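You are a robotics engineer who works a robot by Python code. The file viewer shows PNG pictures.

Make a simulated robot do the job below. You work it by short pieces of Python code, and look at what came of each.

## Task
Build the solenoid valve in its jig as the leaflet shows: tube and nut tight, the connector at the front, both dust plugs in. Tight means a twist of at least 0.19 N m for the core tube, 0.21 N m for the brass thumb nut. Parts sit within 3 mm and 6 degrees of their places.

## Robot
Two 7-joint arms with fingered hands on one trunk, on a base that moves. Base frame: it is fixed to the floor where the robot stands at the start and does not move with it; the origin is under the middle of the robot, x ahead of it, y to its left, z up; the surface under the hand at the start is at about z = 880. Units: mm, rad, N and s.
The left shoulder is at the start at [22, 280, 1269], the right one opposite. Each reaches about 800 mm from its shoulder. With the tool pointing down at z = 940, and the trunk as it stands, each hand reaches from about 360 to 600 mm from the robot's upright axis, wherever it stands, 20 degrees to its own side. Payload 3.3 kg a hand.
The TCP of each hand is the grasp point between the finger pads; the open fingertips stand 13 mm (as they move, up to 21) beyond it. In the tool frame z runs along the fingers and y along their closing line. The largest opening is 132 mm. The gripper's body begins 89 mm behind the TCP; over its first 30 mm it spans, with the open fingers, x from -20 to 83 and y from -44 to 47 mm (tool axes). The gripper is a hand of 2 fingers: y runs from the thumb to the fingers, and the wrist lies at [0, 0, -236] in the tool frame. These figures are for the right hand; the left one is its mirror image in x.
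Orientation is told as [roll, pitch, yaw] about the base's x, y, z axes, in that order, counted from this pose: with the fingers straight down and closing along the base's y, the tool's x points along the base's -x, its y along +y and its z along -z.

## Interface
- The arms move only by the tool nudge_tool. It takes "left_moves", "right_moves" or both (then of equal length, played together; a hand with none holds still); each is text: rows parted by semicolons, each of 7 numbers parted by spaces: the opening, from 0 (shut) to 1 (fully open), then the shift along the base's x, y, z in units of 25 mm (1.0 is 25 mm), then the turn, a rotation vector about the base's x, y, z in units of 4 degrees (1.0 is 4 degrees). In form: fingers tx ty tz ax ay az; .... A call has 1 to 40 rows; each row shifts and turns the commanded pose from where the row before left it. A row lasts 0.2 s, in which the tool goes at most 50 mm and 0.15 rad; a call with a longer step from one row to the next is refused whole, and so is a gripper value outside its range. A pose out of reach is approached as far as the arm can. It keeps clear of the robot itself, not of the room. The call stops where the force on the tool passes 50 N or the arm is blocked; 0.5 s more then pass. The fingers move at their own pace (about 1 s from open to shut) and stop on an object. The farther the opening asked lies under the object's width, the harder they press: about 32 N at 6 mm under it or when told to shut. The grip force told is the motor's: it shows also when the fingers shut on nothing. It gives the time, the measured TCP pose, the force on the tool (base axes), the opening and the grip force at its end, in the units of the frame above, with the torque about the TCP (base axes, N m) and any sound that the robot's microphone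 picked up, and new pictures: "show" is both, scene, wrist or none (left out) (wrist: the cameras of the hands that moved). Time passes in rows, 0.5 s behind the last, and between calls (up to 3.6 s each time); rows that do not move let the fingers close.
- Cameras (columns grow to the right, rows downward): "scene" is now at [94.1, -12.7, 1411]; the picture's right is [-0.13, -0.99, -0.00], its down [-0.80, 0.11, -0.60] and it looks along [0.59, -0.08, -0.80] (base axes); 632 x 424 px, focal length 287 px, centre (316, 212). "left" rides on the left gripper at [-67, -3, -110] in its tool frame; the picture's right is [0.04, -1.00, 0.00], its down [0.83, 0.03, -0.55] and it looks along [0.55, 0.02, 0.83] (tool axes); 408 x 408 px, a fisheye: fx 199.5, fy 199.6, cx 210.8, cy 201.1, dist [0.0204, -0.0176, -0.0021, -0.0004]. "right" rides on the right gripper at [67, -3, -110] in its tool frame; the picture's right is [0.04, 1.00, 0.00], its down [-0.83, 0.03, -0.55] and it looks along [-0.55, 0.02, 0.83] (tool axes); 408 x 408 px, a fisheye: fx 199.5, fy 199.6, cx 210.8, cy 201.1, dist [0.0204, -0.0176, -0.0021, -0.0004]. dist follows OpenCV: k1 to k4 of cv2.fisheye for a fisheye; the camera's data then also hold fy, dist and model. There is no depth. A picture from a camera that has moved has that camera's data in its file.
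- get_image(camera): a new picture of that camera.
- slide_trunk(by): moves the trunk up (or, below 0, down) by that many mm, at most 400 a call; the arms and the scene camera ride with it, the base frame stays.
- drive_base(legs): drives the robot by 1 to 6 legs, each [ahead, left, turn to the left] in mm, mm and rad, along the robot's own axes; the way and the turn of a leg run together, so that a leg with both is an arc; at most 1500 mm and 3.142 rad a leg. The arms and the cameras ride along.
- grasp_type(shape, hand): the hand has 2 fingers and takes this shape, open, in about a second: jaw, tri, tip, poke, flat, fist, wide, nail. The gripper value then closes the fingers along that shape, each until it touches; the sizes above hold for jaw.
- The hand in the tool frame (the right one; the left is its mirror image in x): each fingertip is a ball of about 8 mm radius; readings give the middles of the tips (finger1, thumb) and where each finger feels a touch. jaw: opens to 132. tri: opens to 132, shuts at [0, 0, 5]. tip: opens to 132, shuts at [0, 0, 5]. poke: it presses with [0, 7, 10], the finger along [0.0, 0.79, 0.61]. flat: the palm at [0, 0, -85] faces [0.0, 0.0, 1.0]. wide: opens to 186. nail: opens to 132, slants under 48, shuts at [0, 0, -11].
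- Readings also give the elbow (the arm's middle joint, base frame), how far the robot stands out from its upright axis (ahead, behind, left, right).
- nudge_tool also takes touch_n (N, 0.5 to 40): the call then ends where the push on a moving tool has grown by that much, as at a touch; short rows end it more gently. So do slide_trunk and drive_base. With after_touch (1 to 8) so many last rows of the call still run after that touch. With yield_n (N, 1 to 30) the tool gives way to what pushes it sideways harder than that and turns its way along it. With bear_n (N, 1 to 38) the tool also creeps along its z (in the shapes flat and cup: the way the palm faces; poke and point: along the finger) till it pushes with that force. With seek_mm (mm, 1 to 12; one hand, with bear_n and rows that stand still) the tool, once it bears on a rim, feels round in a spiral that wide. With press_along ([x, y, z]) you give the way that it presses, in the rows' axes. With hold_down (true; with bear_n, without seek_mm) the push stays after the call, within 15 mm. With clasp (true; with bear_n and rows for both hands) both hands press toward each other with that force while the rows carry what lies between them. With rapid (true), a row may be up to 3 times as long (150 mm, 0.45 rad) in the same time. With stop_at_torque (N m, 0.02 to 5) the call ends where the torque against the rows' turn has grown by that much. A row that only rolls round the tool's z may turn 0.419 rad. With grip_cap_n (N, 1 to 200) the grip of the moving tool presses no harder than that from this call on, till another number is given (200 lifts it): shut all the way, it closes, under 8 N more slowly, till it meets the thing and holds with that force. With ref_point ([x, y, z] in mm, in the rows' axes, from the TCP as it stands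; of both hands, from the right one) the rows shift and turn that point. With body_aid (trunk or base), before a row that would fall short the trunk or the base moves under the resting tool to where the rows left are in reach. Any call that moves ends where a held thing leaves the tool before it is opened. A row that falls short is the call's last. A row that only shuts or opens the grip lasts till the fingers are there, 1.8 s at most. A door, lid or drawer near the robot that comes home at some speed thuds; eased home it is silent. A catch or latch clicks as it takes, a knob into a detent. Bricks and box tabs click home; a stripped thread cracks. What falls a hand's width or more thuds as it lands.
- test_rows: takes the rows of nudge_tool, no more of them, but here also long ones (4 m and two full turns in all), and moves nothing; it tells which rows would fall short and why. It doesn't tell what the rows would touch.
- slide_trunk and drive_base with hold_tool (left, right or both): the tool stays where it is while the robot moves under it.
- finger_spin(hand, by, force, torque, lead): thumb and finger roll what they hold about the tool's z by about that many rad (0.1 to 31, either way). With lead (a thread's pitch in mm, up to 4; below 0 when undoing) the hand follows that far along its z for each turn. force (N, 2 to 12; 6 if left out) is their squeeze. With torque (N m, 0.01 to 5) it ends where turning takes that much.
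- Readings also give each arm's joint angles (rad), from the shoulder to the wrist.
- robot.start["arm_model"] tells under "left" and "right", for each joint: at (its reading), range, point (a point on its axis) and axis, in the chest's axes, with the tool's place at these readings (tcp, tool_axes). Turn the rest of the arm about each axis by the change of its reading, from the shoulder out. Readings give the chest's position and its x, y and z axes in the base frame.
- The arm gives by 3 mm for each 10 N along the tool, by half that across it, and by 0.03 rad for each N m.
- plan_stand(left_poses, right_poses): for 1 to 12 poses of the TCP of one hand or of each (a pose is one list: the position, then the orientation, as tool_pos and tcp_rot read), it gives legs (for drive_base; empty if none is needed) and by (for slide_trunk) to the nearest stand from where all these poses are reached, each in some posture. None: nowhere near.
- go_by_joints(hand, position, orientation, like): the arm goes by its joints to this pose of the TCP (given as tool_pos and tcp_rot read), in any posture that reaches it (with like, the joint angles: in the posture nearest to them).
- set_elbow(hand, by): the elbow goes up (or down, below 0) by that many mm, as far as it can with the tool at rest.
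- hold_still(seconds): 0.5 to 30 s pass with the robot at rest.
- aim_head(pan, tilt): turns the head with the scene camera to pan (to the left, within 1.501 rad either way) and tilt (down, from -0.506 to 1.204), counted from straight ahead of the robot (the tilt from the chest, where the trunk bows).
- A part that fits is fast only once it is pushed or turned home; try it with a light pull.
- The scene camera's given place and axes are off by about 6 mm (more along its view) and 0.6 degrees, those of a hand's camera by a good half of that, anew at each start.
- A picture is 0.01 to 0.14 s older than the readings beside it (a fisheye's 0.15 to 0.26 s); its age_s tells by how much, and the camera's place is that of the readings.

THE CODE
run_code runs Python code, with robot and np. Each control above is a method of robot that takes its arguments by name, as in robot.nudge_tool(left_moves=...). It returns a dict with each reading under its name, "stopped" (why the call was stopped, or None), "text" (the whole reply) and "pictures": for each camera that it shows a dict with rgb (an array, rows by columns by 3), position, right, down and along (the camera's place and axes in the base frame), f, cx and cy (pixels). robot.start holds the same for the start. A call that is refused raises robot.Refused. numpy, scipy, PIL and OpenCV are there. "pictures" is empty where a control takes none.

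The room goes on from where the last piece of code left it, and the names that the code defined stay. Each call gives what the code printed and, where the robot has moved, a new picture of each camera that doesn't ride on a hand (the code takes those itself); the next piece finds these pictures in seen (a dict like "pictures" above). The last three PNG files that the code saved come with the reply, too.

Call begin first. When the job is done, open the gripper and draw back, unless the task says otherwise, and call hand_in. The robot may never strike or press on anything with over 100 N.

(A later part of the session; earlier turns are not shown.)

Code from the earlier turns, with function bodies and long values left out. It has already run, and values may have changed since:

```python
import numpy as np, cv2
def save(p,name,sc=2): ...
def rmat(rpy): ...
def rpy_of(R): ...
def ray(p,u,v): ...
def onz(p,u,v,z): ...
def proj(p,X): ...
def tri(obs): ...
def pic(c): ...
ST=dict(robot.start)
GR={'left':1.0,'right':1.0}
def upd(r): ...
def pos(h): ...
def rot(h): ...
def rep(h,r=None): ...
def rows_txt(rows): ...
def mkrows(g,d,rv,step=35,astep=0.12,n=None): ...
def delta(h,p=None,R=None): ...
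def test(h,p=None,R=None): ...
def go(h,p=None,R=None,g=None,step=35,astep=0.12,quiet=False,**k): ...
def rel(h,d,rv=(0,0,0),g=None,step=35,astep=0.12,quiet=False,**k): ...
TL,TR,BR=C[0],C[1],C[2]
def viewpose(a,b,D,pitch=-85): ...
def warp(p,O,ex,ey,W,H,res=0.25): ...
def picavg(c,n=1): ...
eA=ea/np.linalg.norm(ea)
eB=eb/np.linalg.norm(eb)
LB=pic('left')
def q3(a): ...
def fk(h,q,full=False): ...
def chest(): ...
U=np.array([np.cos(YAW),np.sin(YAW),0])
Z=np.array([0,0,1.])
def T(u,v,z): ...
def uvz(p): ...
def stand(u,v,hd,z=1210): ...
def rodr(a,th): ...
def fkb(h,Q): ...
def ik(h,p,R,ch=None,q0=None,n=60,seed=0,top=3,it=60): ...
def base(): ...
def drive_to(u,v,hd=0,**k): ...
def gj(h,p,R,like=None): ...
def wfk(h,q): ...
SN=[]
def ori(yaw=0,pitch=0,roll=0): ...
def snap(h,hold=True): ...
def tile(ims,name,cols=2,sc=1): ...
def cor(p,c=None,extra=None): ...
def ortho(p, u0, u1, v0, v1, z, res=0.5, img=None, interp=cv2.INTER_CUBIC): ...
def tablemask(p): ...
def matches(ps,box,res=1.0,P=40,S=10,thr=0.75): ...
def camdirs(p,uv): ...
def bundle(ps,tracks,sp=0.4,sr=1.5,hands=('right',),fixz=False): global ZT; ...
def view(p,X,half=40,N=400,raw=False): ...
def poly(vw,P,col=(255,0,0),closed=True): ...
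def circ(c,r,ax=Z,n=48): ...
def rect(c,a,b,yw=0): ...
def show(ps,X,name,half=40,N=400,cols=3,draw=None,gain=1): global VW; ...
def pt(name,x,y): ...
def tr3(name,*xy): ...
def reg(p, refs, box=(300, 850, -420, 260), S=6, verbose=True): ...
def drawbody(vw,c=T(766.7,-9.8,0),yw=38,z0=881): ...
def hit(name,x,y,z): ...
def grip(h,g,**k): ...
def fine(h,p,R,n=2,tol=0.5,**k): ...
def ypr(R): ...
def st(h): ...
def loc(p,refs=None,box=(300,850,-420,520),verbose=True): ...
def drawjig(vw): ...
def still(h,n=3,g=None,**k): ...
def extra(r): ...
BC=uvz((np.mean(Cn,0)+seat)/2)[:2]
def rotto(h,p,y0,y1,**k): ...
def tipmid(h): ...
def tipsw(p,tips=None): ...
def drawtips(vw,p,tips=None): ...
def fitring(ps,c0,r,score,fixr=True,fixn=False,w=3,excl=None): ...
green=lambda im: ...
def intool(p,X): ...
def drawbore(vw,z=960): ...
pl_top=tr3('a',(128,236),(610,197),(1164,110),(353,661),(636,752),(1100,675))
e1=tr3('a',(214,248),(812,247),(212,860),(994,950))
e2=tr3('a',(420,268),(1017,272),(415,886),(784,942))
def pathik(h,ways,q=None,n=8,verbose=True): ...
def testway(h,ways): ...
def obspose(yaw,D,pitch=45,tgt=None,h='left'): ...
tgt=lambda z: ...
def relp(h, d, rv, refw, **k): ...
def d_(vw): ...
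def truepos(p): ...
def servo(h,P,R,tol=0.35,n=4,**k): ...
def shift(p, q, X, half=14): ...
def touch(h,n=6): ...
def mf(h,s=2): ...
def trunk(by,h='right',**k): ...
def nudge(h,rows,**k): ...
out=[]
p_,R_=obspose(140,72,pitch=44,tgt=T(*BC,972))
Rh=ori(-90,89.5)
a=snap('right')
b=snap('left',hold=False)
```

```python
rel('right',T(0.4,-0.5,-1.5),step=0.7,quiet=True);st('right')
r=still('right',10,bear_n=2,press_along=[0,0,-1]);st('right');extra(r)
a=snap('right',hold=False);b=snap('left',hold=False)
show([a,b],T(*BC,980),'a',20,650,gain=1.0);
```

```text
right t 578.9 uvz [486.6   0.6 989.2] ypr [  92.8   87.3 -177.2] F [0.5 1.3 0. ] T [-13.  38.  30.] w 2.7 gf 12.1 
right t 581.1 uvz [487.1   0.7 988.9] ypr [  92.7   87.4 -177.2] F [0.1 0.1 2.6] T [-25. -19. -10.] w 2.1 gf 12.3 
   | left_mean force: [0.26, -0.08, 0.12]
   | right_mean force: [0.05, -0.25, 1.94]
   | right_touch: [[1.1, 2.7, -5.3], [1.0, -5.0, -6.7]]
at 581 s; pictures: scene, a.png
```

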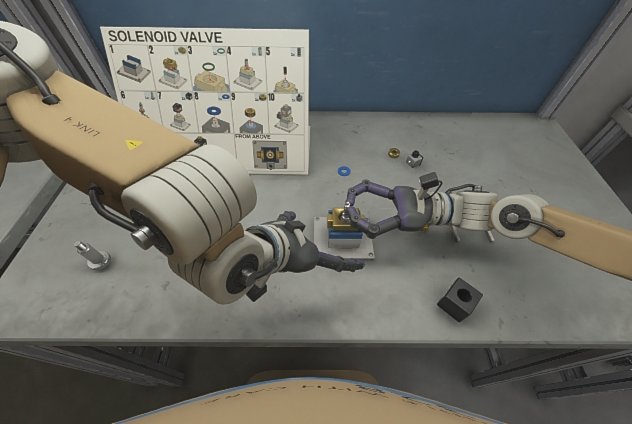

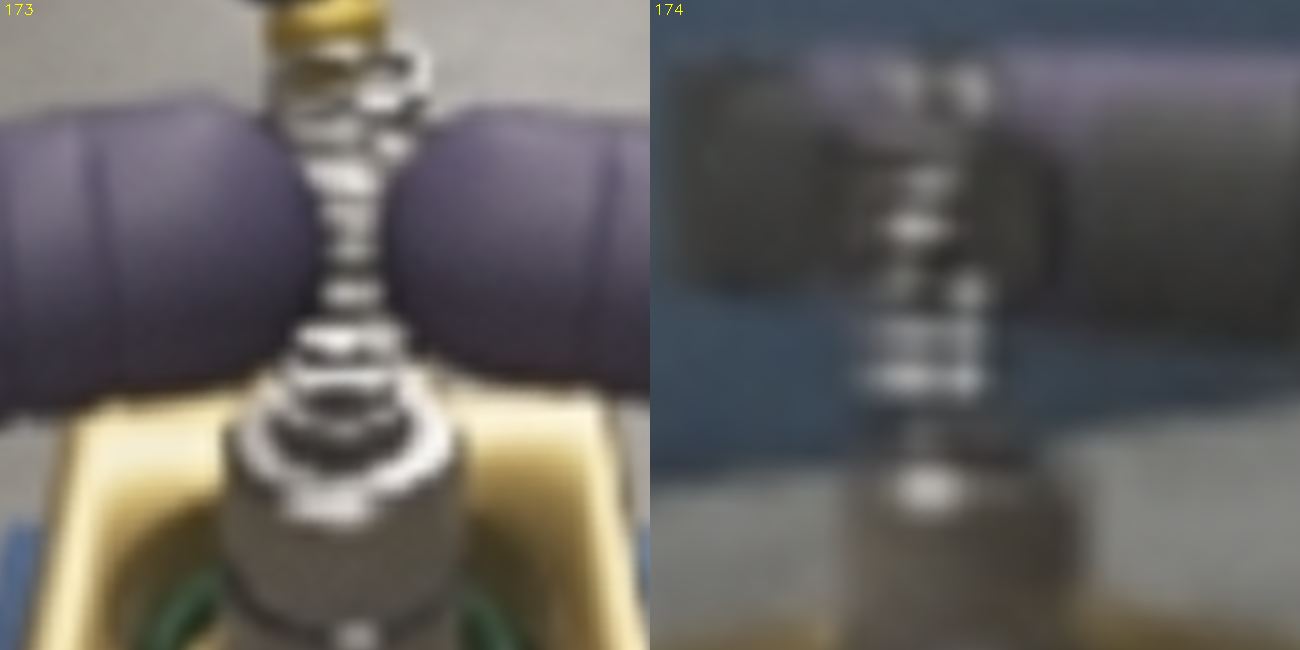

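```python
def pathrows(h,pts,g=None):
    g=GR[h] if g is None else g;rows=[];p0=np.zeros(3)
    for p in pts: p=np.array(p,float);rows.append([g,*((p-p0)/25),0,0,0]);p0=p
    return rows
for k in range(3):
    r=nudge('right',pathrows('right',[T(0,-1.0*(i+1)/6,0) for i in range(6)]+[T(0,-1.0,0)]*2),bear_n=1.5,press_along=[0,0,-1]);st('right')
    if pos('right')[2]<986.5 or r['stopped']: break
a=snap('right',hold=False);b=snap('left',hold=False);touch('right',3);mf('right',1)
show([a,b],T(*BC,980),'a',20,650,gain=1.0);
```

```text
right t 582.9 uvz [486.6   0.1 988. ] ypr [  92.1   87.3 -177.7] F [0.  0.2 1.9] T [-28. -10.  30.] w 2.0 gf 12.2 
right t 584.7 uvz [487.   -0.4 989.7] ypr [  92.2   87.4 -177.7] F [0.4 0.8 3. ] T [  0.   0. -10.] w 2.0 gf 11.6 
right t 586.5 uvz [486.2  -3.4 989.1] ypr [  92.    87.3 -178. ] F [0.2 0.7 2.5] T [-34. -54. -10.] w 2.0 gf 11.6 
t 587.4 touch [[-0.23, 2.9, -4.97], [0.77, -5.27, -5.97]] n 3 w 2.0 tips [[0.0, 7.9, -11.0], [0.2, -10.9, -10.8]]
mean F [0.67, -0.09, 2.58]
at 588 s; pictures: scene, a.png
```

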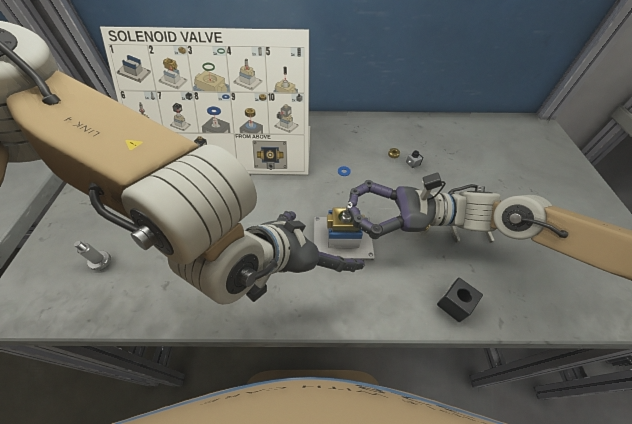

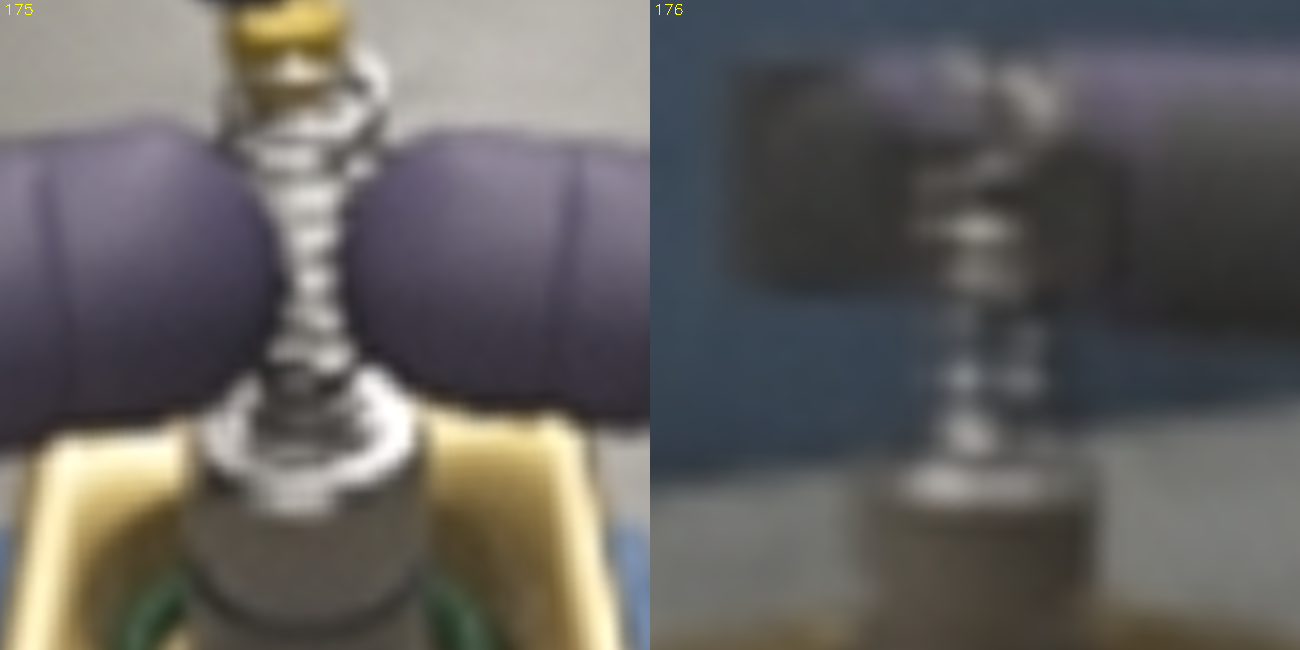

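```python
pts=[T(0.5*np.sin(t)+0.3*t/6.283,0.5*(1-np.cos(t)),0) for t in np.linspace(0,6.283,13)[1:]]
r=nudge('right',pathrows('right',pts+[pts[-1]]*2),bear_n=4,press_along=[0,0,-1]);st('right');extra(r)
a=snap('right',hold=False);b=snap('left',hold=False);touch('right',3);mf('right',1)
show([a,b],T(*BC,980),'a',20,650,gain=1.0);
```

```text
right t 591.5 uvz [486.5  -3.3 988.4] ypr [  91.7   87.3 -178.2] F [-0.1 -0.3  4.4] T [-54.  34.  20.] w 1.8 gf 11.6 
   | left_mean force: [0.05, -0.02, 0.06]
   | right_mean force: [0.1, 0.69, 3.47]
   | right_touch: [[1.3, 3.7, -3.6], [-0.2, -6.2, -5.0]]
t 592.4 touch [[1.23, 3.1, -3.83], [0.23, -6.27, -5.37]] n 3 w 1.8 tips [[0.0, 7.9, -11.0], [-0.2, -10.2, -11.6]]
mean F [0.14, -0.29, 4.48]
at 593 s; pictures: scene, a.png
```

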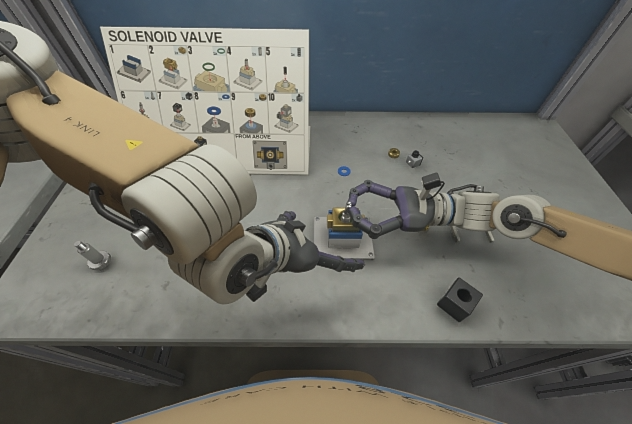

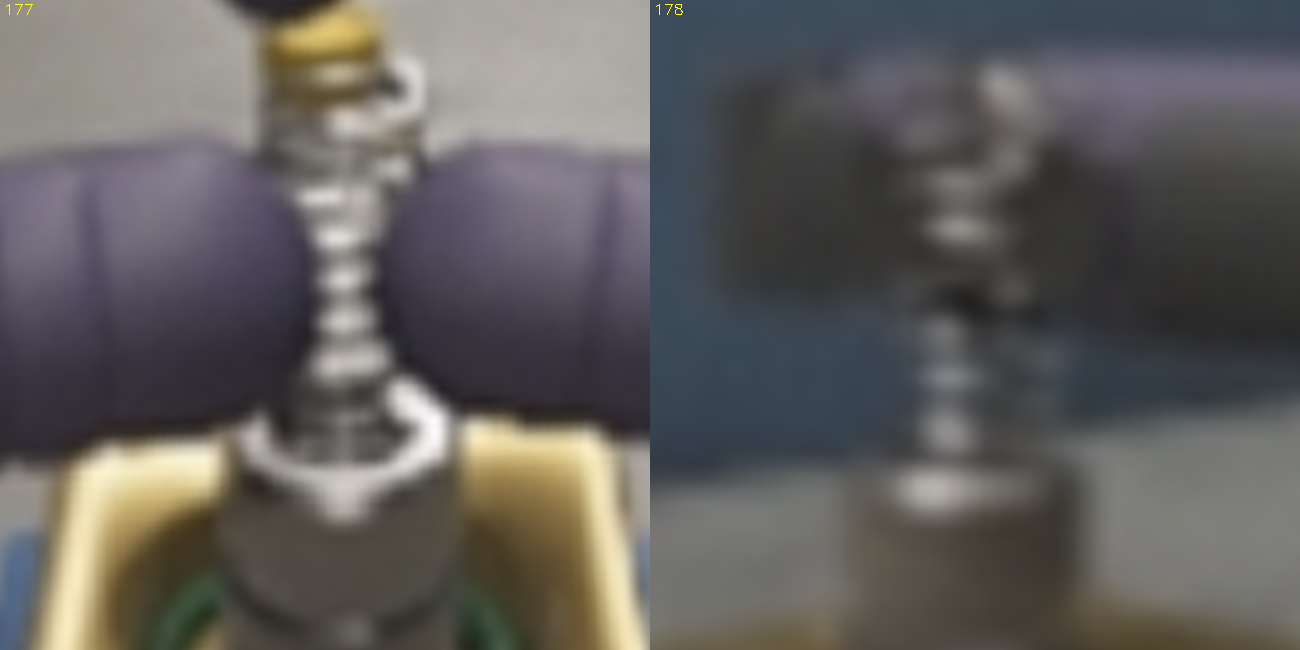

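```python
rel('right',[0,0,12],step=2,quiet=True);touch('right',3)
vs=[view(SN[59],pl_top-Z*8,20,400),view(SN[56],pl_top-Z*12,24,400),view(SN[153],T(*BC,972),16,400),view(SN[72],(e1+e2)/2,26,400),view(SN[94],T(*BC,985),26,400)]
w=warp(LB,TL+124*eA+140*eA+45*eB,eA,eB,100,100,0.25);vs.append(w)
tile(vs,'a',3,1.15)
```

```text
t 595.8 touch [[1.1, 2.97, -3.63], [-0.13, -6.13, -4.13]] n 3 w 1.8 tips [[0.0, 7.9, -11.0], [-0.2, -10.2, -11.6]]
at 596 s; pictures: scene, a.png
```

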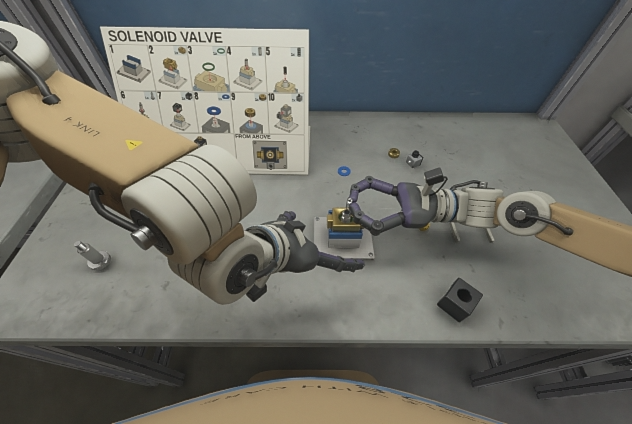

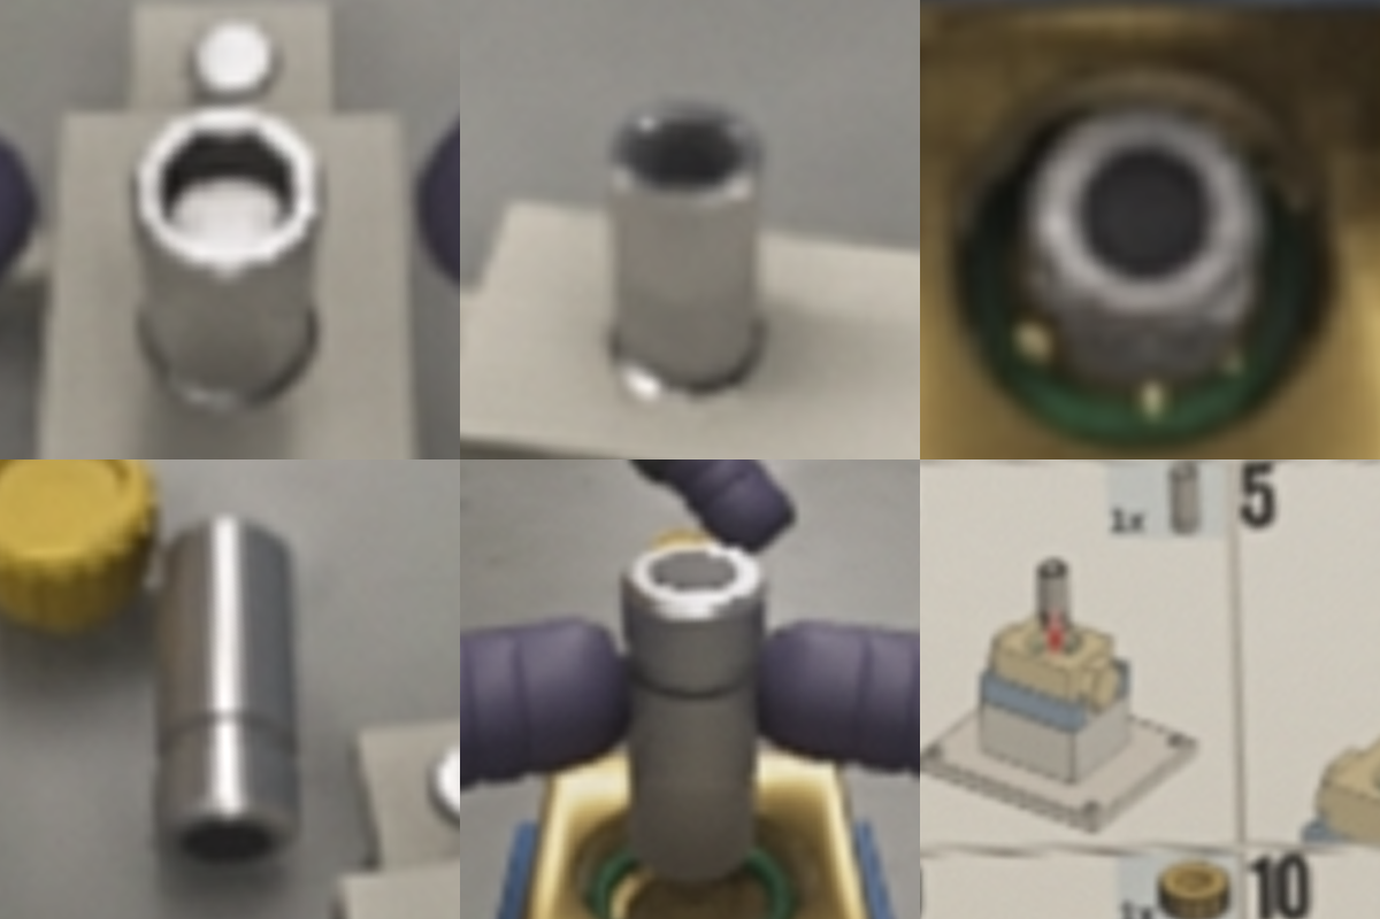

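```python
still('right',2,g=0,grip_cap_n=8)
for p_,R_ in[(T(484,-50,1008),ori(-90,89.5)),(T(510,-90,1000),ori(-80,55)),(T(560,-110,970),ori(-50,20)),(T(590,-115,930),ori(0,0)),(T(590,-115,890),ori(0,0))]:
    r=go('right',p_,R_,astep=0.12,step=20,quiet=True)
    if r['stopped']: break
touch('right',3)
go('right',T(590,-115,881),ori(0),step=3,quiet=True)
r=still('right',6,bear_n=1.5);st('right');extra(r)
a=snap('right',hold=False)
grip('right',22/132);b=snap('right')
rel('right',[0,0,30],step=10,quiet=True);c=loc(snap('right'))
show([a,b,c],T(590,-115,885),'a',25,450);
```

```text
!! stopped in row 1 (right hand): the held thing left the tool; the commanded pose is now the measured one
no touch None None
right t 613.9 uvz [ 587.4 -114.1  880.3] ypr [ 0.1 -0.1  0.3] F [-0.  -0.5 -0.5] T [22. 29.  0.] w 0.0 gf 7.5 
   | left_mean force: [-0.09, 0.23, -0.08]
   | right_mean force: [0.05, -0.12, 0.12]
right w 20.8 gf 0.1 tips [[0.3, 18.7, -11.9], [-0.7, -18.7, -11.4]] F [-0.5, -1.0, 1.0] None
loc 181 32 read [ 587.1 -113.3  908.9] true-read [-0.2 -0.5 -0.1] ex [-0.4 -0.  -0.   1.6 -1.   0.4]
at 617 s; pictures: scene, a.png
```

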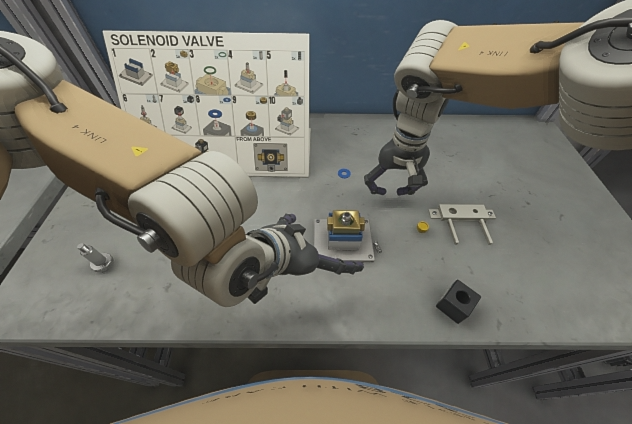

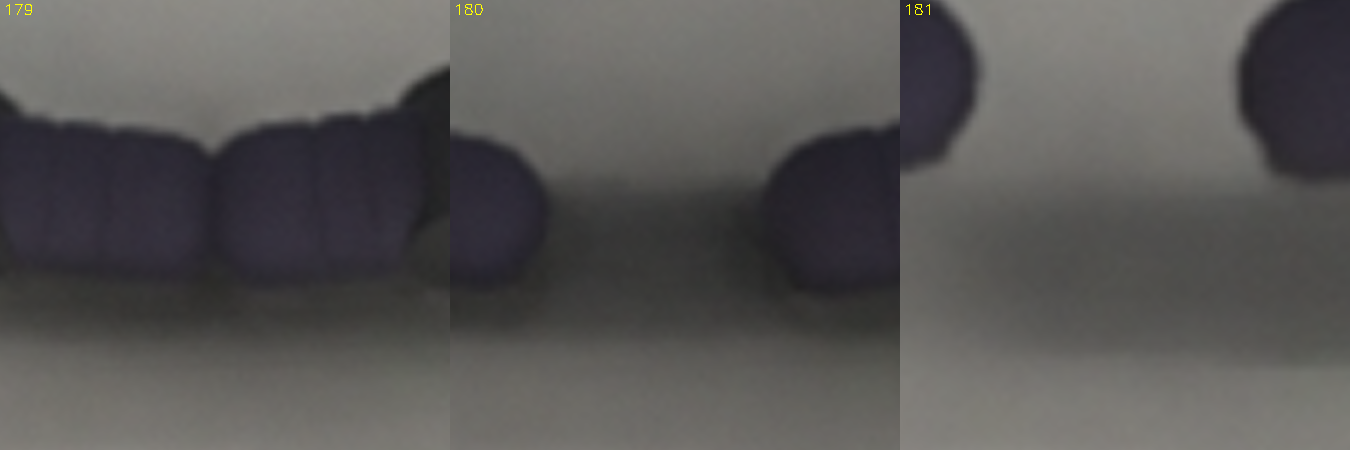

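```python
def way(h,W,**k):
    for p_,R_ in W:
        r=go(h,p_,R_,quiet=True,**k)
        if r['stopped']: raise RuntimeError(r['stopped'])
    st(h)
grip('right',30/132)
way('right',[(T(560,-120,1000),ori(0)),(T(500,-110,1010),ori(-50,20)),(T(484,-80,1010),ori(-80,55)),(T(485.5,0,1000),ori(-90,88))])
Rh=ori(-90,89.5);way('right',[(T(485.5,6.2,969),Rh)],step=6,touch_n=3)
a=snap('right');b=snap('left',hold=False)
show([a,b],T(*BC,968),'a',30,650,gain=1.2);
```

```text
right w 27.6 gf 0.0 tips [[-0.2, 22.0, -10.1], [-0.3, -22.0, -11.0]] F [-0.6, 0.3, -0.1] None
right t 625.1 uvz [485.    1.4 999.8] ypr [-82.5  88.1   7.3] F [-0.7 -0.5 -0.5] T [-19.  -7.  20.] w 27.7 gf 0.0 
right t 627.4 uvz [485.5   5.3 970.1] ypr [-79.6  89.4  10.3] F [-1.3  0.5  0.1] T [ -6. -13.   0.] w 27.7 gf 0.0
at 628 s; pictures: scene, a.png
```

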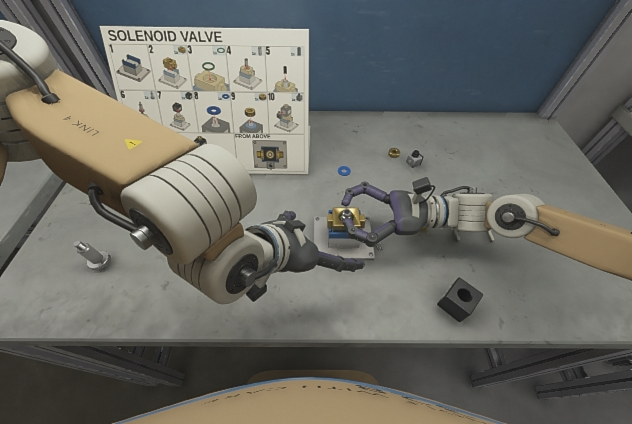

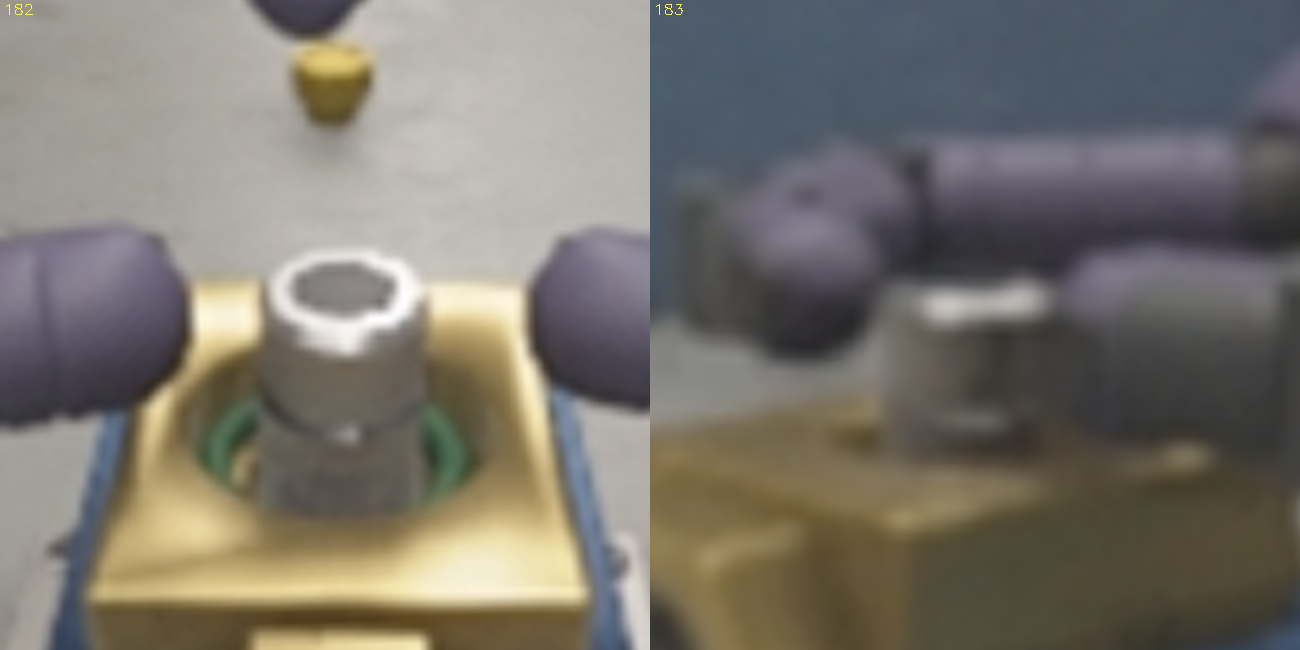

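```python
rel('right',T(-1.3,0.7,-2.7),step=0.8,quiet=True);st('right');mf('right',1)
r=still('right',8,g=0,grip_cap_n=4);st('right');touch('right',6);mf('right',1)
a=snap('right');b=snap('left',hold=False)
show([a,b],T(*BC,968),'a',30,650,gain=1.2);
```

```text
right t 629.0 uvz [485.7   6.8 966.6] ypr [-80.6  89.6   9.2] F [-0.4  0.4 -0.2] T [  3.  -9. -10.] w 27.7 gf 0.2 
mean F [0.02, 0.1, 0.4]
right t 632.0 uvz [485.8   6.8 966.7] ypr [-81.6  89.3   8.4] F [ 0.7 -0.3  0.1] T [-19.  25. -20.] w 10.7 gf 2.7 
t 633.8 touch [[-0.03, 6.93, -11.08], [-1.28, -10.97, -10.67]] n 6 w 10.7 tips [[-0.3, 11.5, -10.9], [-0.3, -16.2, -10.8]]
mean F [0.15, 0.06, 0.7]
at 635 s; pictures: scene, a.png
```

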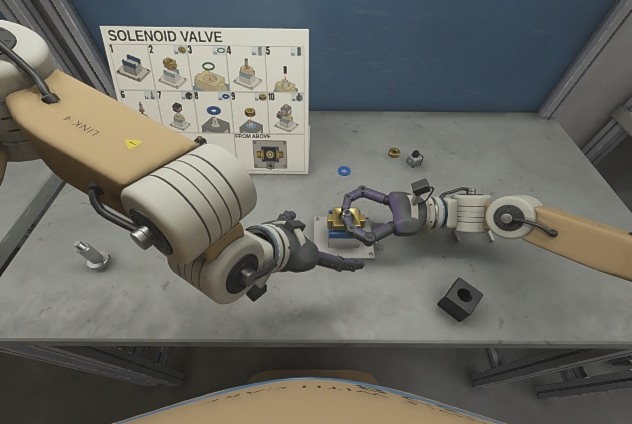

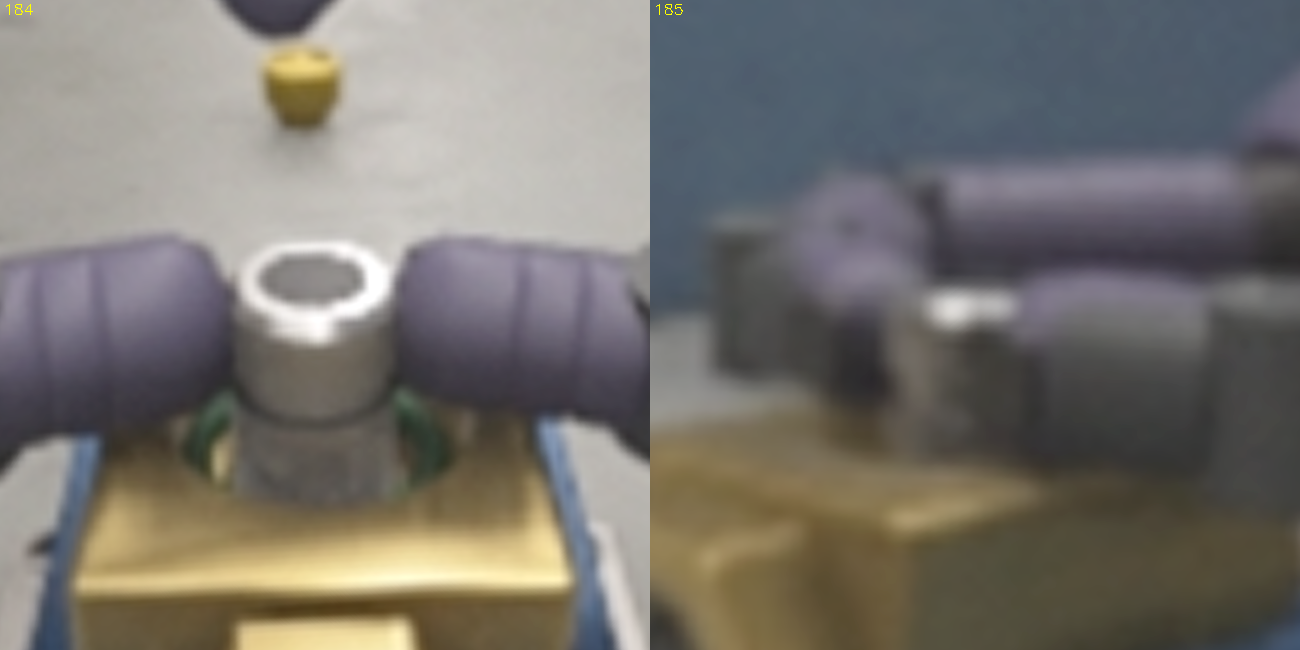

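```python
r=rel('right',[0,0,32],step=2.5,quiet=True);st('right');m=touch('right',4)
assert m is not None and abs(m[:,2].mean()+11)<1.3
a=snap('right',hold=False);b=snap('left',hold=False)
way('right',[(T(500,-70,1000),ori(-90,85)),(T(550,-110,965),ori(-70,50))],step=15,astep=0.09);m=touch('right',3)
way('right',[(T(580,-115,925),ori(-30,15)),(T(585,-115,915),ori(0,0))],step=12,astep=0.09);m=touch('right',3)
c=snap('right',hold=False)
tile([view(a,T(*BC,980),35,450),view(b,T(*BC,980),35,450),view(c,c['tp'],35,450)],'a',3)
```

```text
right t 638.2 uvz [486.3   7.  998.8] ypr [-80.8  89.4   9.2] F [ 0.1 -0.3  0.6] T [-13.   6. -20.] w 10.7 gf 3.2 
t 639.6 touch [[0.22, 5.82, -10.75], [-0.18, -9.0, -11.08]] n 4 w 10.7 tips [[-0.3, 11.5, -10.9], [-0.3, -16.2, -10.8]]
right t 644.1 uvz [ 549.9 -109.6  965.3] ypr [-69.8  50.3  -0.1] F [ 0.3 -0.2 -0.9] T [ 40.  67. -10.] w 11.0 gf 2.8 
t 645.0 touch [[0.27, 5.83, -10.8], [-0.07, -9.7, -11.03]] n 3 w 11.0 tips [[-0.3, 11.5, -10.9], [-0.3, -16.2, -10.8]]
right t 651.0 uvz [ 585.4 -113.5  914.5] ypr [ 0.1 -0.1  0.3] F [-0.7  0.3  0. ] T [-11.  60.  20.] w 10.9 gf 3.0 
t 651.8 touch [[0.07, 5.97, -10.77], [-0.1, -9.4, -10.7]] n 3 w 10.9 tips [[-0.3, 11.5, -10.9], [-0.3, -16.2, -10.8]]
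at 652 s; pictures: scene, a.png
```

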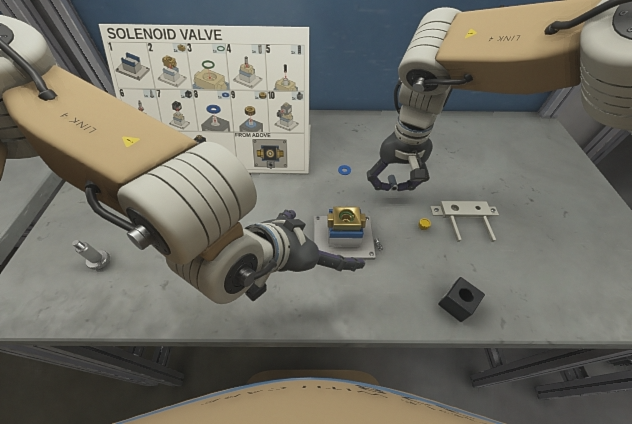

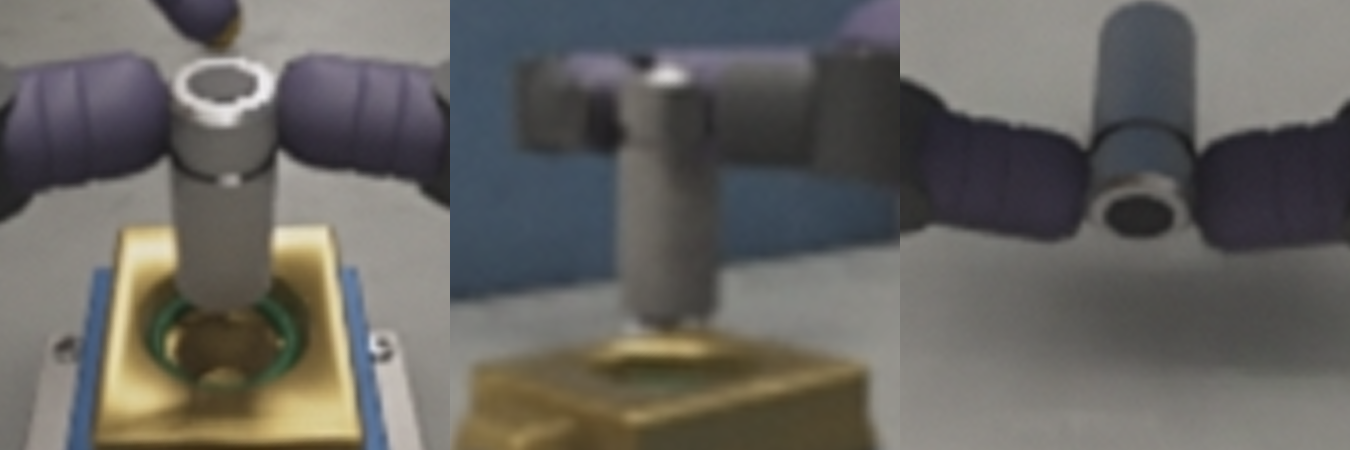

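```python
way('right',[(T(585,-115,881),ori(0))],step=4)
r=still('right',6,bear_n=2);st('right')
grip('right',28/132);a=snap('right')
rel('right',[0,0,40],step=10,quiet=True);b=loc(snap('right'))
way('right',[(T(600,-115,925),ori(90))]);c=loc(snap('right'))
way('right',[(T(620,-115,915),ori(180,-12))]);d=loc(snap('right'))
show([b,c,d],T(600,-115,888),'a',32,450,gain=1.3);
```

```text
right t 654.1 uvz [ 584.2 -115.   883.6] ypr [ 0.1  0.1 -0.1] F [ 0.7 -0.7  0.1] T [ 16. -16.   0.] w 10.8 gf 3.3 
right t 655.5 uvz [ 583.6 -115.5  878.8] ypr [ 0.1  0.1 -0.1] F [-0.1 -0.1  0.3] T [  3.  -9. -10.] w 10.5 gf 2.5 
right w 28.3 gf 0.0 tips [[-0.1, 22.1, -11.3], [0.3, -23.5, -11.4]] F [0.1, -1.1, 0.0] None
loc 190 34 read [ 583.2 -115.2  918. ] true-read [ 0.9 -0.4  0.1] ex [-0.5  0.7  0.4 -0.7  0.2 -0.1]
right t 662.3 uvz [ 600.9 -115.7  924.6] ypr [89.9 -0.2 -0.1] F [0.3 1.3 1. ] T [-4. 41.  0.] w 28.3 gf 0.1 
loc 191 27 read [ 601.2 -115.3  925.1] true-read [-0.2 -0.3  0.1] ex [ 0.3 -0.2 -0.2  0.3 -0.3 -0.9]
right t 665.1 uvz [ 604.  -112.8  919.9] ypr [122.   -4.5   1.9] F [ 0.3 -0.2  0.3] T [ 52. -56. -20.] w 28.3 gf 0.0 
loc 192 17 read [ 604.  -112.8  919.8] true-read [-0.4  0.1  1. ] ex [ 0.3  0.7 -0.6 -1.1 -0.1  0.8]
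at 666 s; pictures: scene, a.png
```

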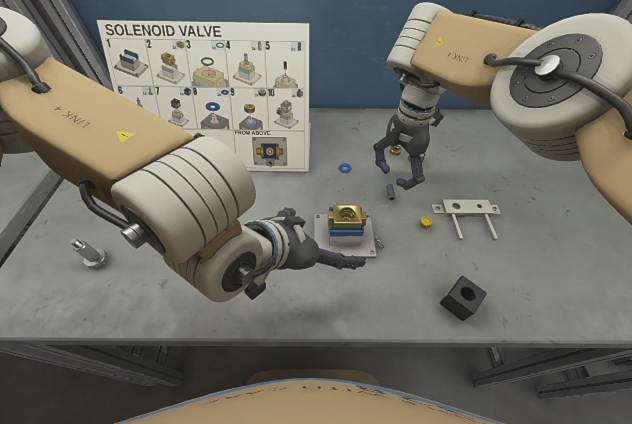

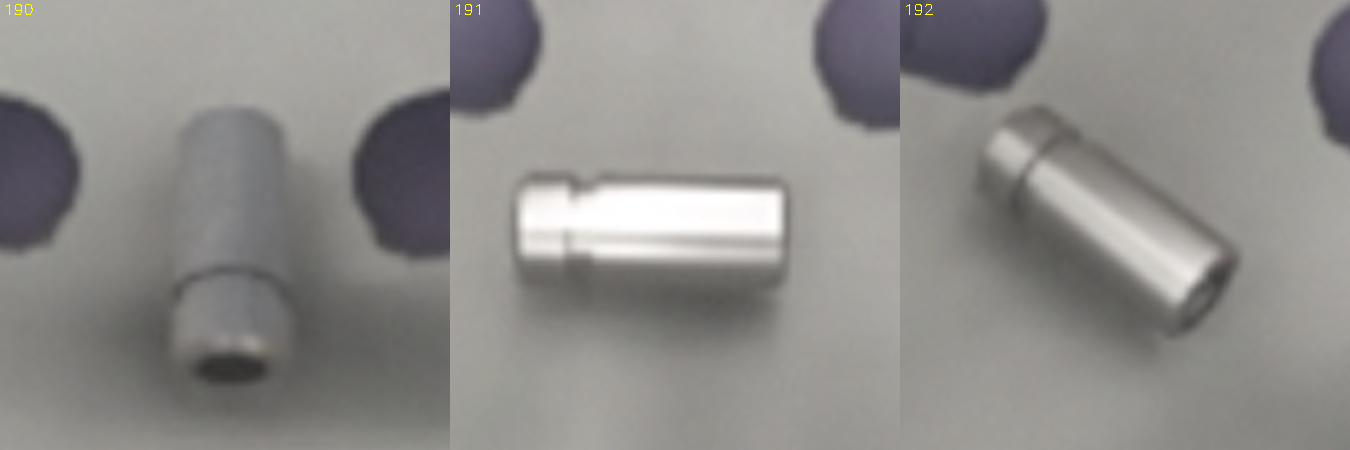

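```python
e1=tr3('a',(231,366),(514,228),(1003,143));e2=tr3('a',(232,128),(788,232),(1207,295))
d=uvz(e2-e1);yw=np.degrees(np.arctan2(d[1],d[0]));print(np.linalg.norm(d),yw)
Rg=ori(180+yw);pg=e2-(e2-e1)/np.linalg.norm(d)*13.5;pg[2]=0;pg=pg-Rg@np.array([0,-0.8,0])
rel('right',T(-15,0,15),quiet=True);st('right')
go('right',pg+Z*925,Rg,quiet=True);st('right');fine('right',pg+Z*905,Rg,n=3)
a=snap('right')
way('right',[(pg+Z*880,Rg)],step=5,touch_n=3)
r=still('right',7,bear_n=2.5);st('right');extra(r);b=snap('right',hold=False)
tile([(255*(view(p,(e1+e2)/2,32,600)['rgb']/255.)**0.7).astype(np.uint8) for p in(a,b)],'a',2)
```

```text
[ 577.7 -116.4  888.9] err [ 2.5  2.4  2.8 -0.5  0.5 -1.9]
[ 615.9 -116.   888.9] err [ 1.4  0.7 -0.1  0.   1.6 -0.9]
38.25441606871919 0.5783263998633709
right t 666.2 uvz [ 590.6 -114.   936.4] ypr [122.   -4.5   1.8] F [ 0.4 -0.4  0. ] T [44. -6. 10.] w 28.5 gf 0.0 
right t 668.5 uvz [ 600.9 -117.6  924.9] ypr [-179.5   -0.2    0.1] F [ 1.  -0.3 -0.2] T [  7. -50.   0.] w 28.5 gf 0.1 
right t 670.1 uvz [ 603.1 -117.5  903.7] ypr [-179.6    0.    -0.1] F [-0.6 -0.1 -0.6] T [  6.  13. -10.] w 28.5 gf 0.1 
right t 672.2 uvz [ 601.3 -116.5  878.7] ypr [-179.4    0.1   -0.1] F [0.9 0.1 0. ] T [ -3. -22.   0.] w 28.5 gf 0.1 
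right t 673.8 uvz [ 602.1 -115.9  877.4] ypr [-179.4    0.1   -0.1] F [0.3 0.7 2.5] T [34. 23. 20.] w 28.3 gf 0.1 
   | left_mean force: [-0.21, 0.14, 0.16]
   | right_mean force: [0.05, -0.07, 1.58]
   | right_touch: [[0.0, 18.2, -3.2], [0.3, -22.2, -3.6]]
at 674 s; pictures: scene, a.png
```

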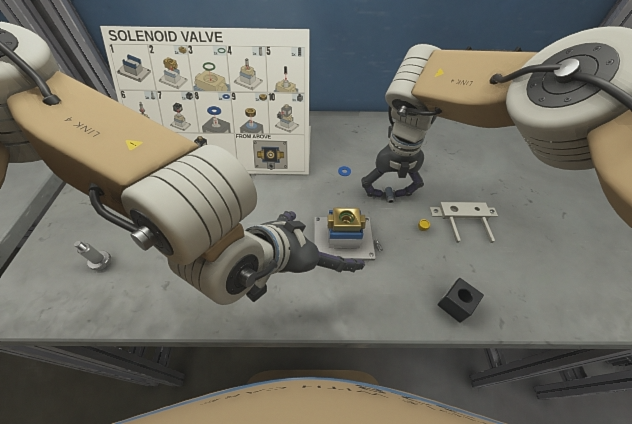

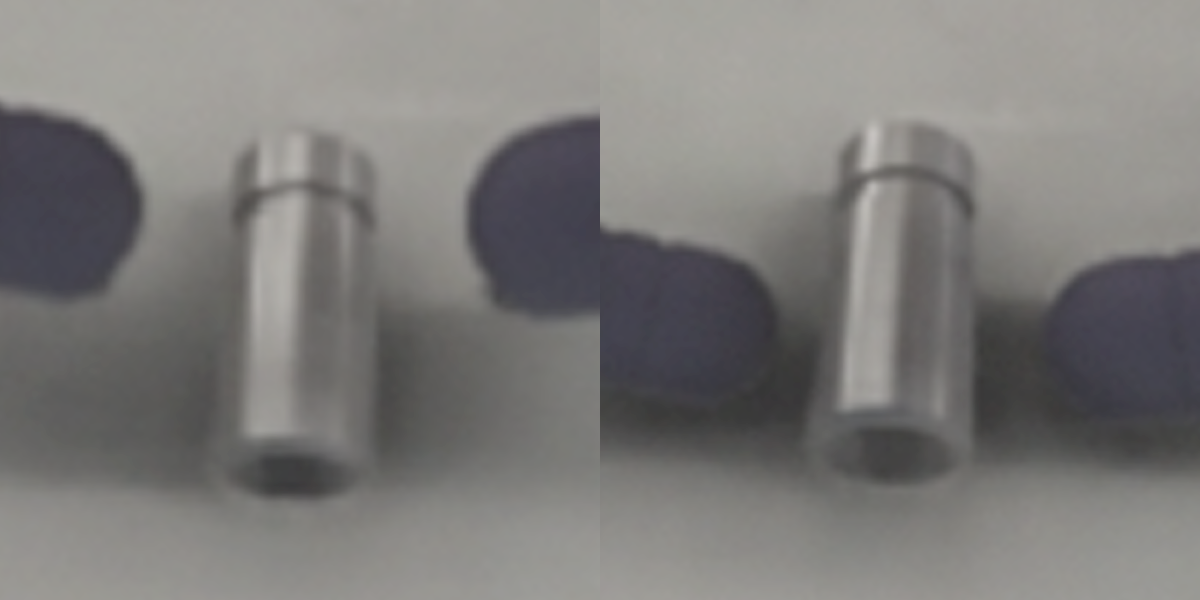

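```python
r=still('right',8,g=0,bear_n=2,grip_cap_n=4);st('right')
r=rel('right',[0,0,10],step=3,quiet=True);m=touch('right',5)
assert m is not None and abs(m[:,2].mean()+11)<1.3
way('right',[(T(595,-115,925),ori(180)),(T(580,-115,930),ori(90)),(T(570,-115,935),ori(0))],step=10,astep=0.11);m=touch('right',3)
assert m is not None and abs(m[:,2].mean()+11)<1.3
way('right',[(T(550,-110,965),ori(-55,30)),(T(510,-80,1000),ori(-85,70)),(T(490,-40,1000),ori(-90,90))],step=15,astep=0.1);m=touch('right',3)
Rh=ori(-90,90);way('right',[(T(485.8,6.4,994),Rh)],step=12)
a=snap('right');b=snap('left',hold=False)
show([a,b],T(*BC,980),'a',34,650,gain=1.2);
```

```text
right t 675.5 uvz [ 601.8 -116.   877.2] ypr [-179.4    0.1   -0.1] F [-0.8  0.5  1.1] T [  1. -32. -40.] w 12.9 gf 4.3 
t 678.2 touch [[0.04, 7.04, -10.64], [0.16, -9.36, -11.94]] n 5 w 13.0 tips [[-0.3, 13.0, -11.1], [-0.1, -15.7, -12.1]]
right t 687.2 uvz [ 568.3 -113.2  934.1] ypr [-0.2  0.3  0. ] F [-1.3  0.3 -1.1] T [ 38. -18.  20.] w 12.5 gf 4.3 
t 688.1 touch [[-0.23, 7.53, -11.0], [-0.07, -9.37, -12.23]] n 3 w 12.5 tips [[-0.3, 13.0, -11.1], [-0.1, -15.7, -12.1]]
right t 695.1 uvz [ 491.1  -39.4 1002.5] ypr [172.1  89.6 -97.7] F [-0.1  1.  -1.1] T [ 10. -28.   0.] w 12.2 gf 3.5 
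t 695.9 touch [[0.07, 6.9, -11.13], [-0.3, -9.13, -12.0]] n 3 w 12.3 tips [[0.0, 12.6, -11.2], [0.3, -16.6, -11.5]]
right t 697.1 uvz [486.1   7.5 993.1] ypr [-59.9  89.7  30.1] F [-0.4  0.5 -0.2] T [50.  7.  0.] w 12.3 gf 4.2
at 698 s; pictures: scene, a.png
```

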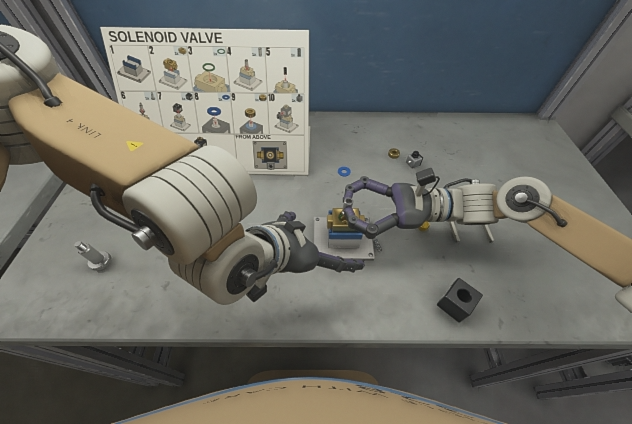

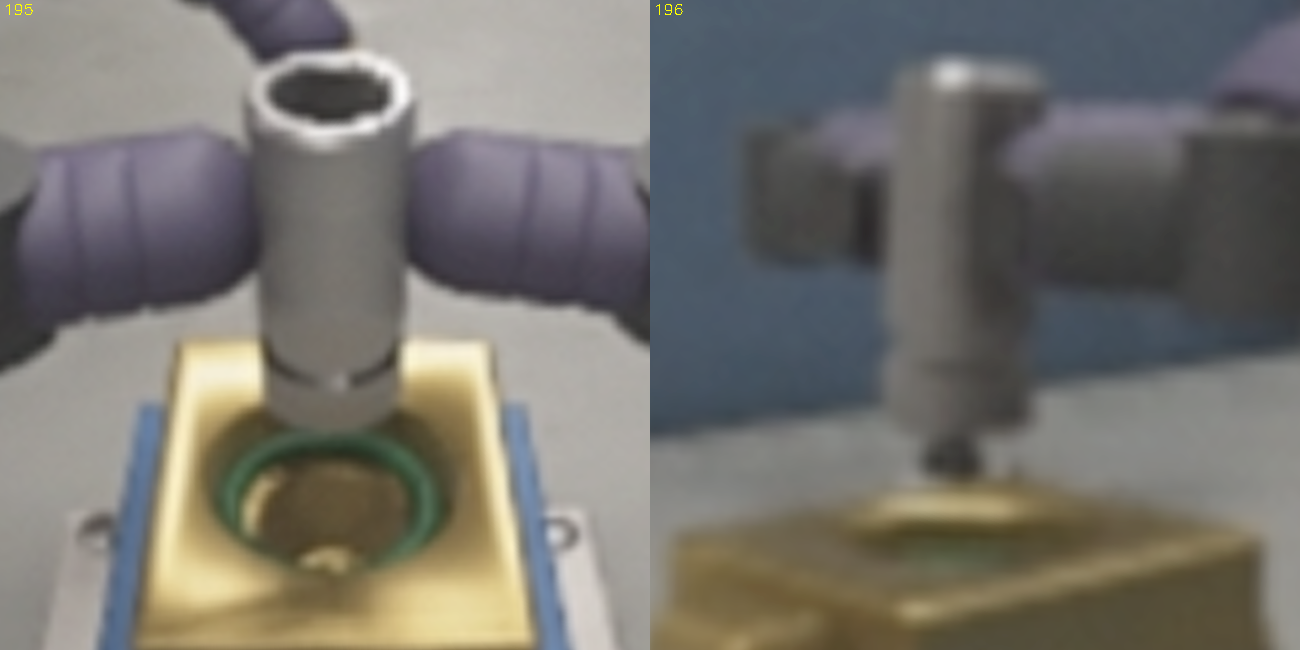

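```python
relp('right',T(0,-1.7,-8),-U*np.radians(2.7),T(BC[0],BC[1]+1.7,969),step=2);st('right')
a=snap('right');b=snap('left',hold=False)
show([a,b],T(*BC,972),'a',32,650,gain=1.2);
```

```text
right t 698.9 uvz [486.2   6.2 984.3] ypr [-91.5  87.3  -1.4] F [-0.4  0.4 -0.1] T [-9. -3. 10.] w 12.3 gf 3.6
at 699 s; pictures: scene, a.png
```

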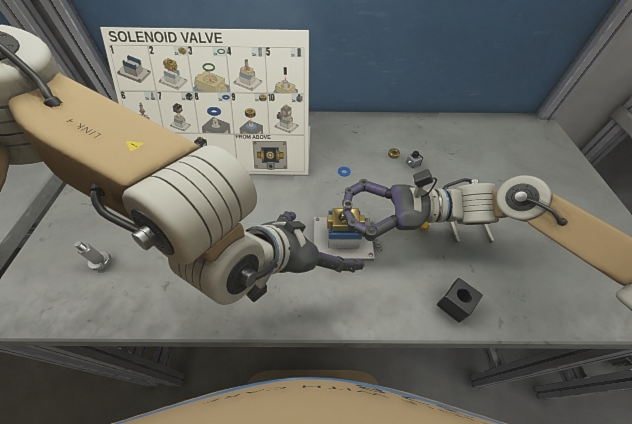

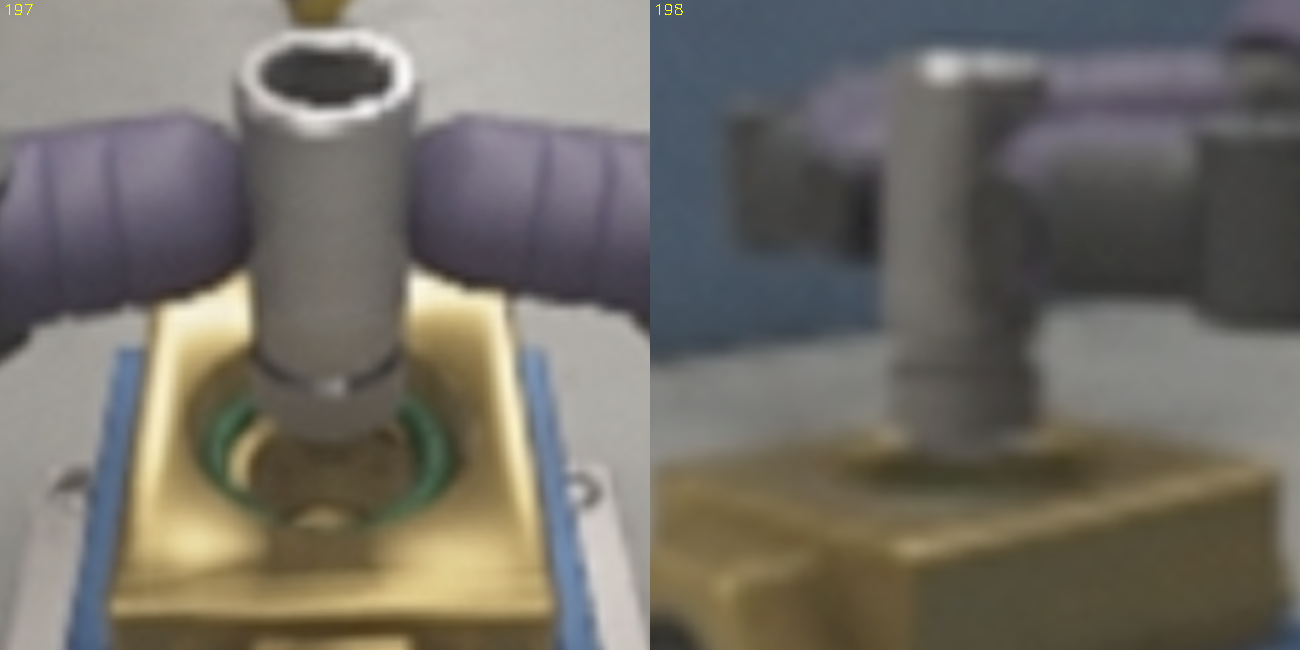

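```python
r=rel('right',T(0,-0.3,-15.5),step=1.5,touch_n=2,quiet=True);st('right');f=mf('right',1)
a=snap('right');b=snap('left',hold=False)
if pos('right')[2]<972:
    grip('right',30/132);still('right',2)
    rel('right',T(0,-5,25),step=8,quiet=True)
    go('right',T(484,-40,1010),ori(-90,65),quiet=True)
c=snap('right');d=snap('left',hold=False)
show([a,b,c,d],T(*BC,968),'a',30,600,cols=2,gain=1.2);
```

```text
right t 701.9 uvz [487.7   6.3 969.4] ypr [-91.5  87.4  -1.4] F [ 0.3  0.1 -0.3] T [ 9.  3. 20.] w 12.3 gf 4.1 
mean F [0.1, -0.07, -0.46]
right w 29.3 gf 0.0 tips [[0.0, 22.9, -10.8], [0.1, -23.6, -11.7]] F [-0.3, 0.7, -0.5] None
at 708 s; pictures: scene, a.png
```

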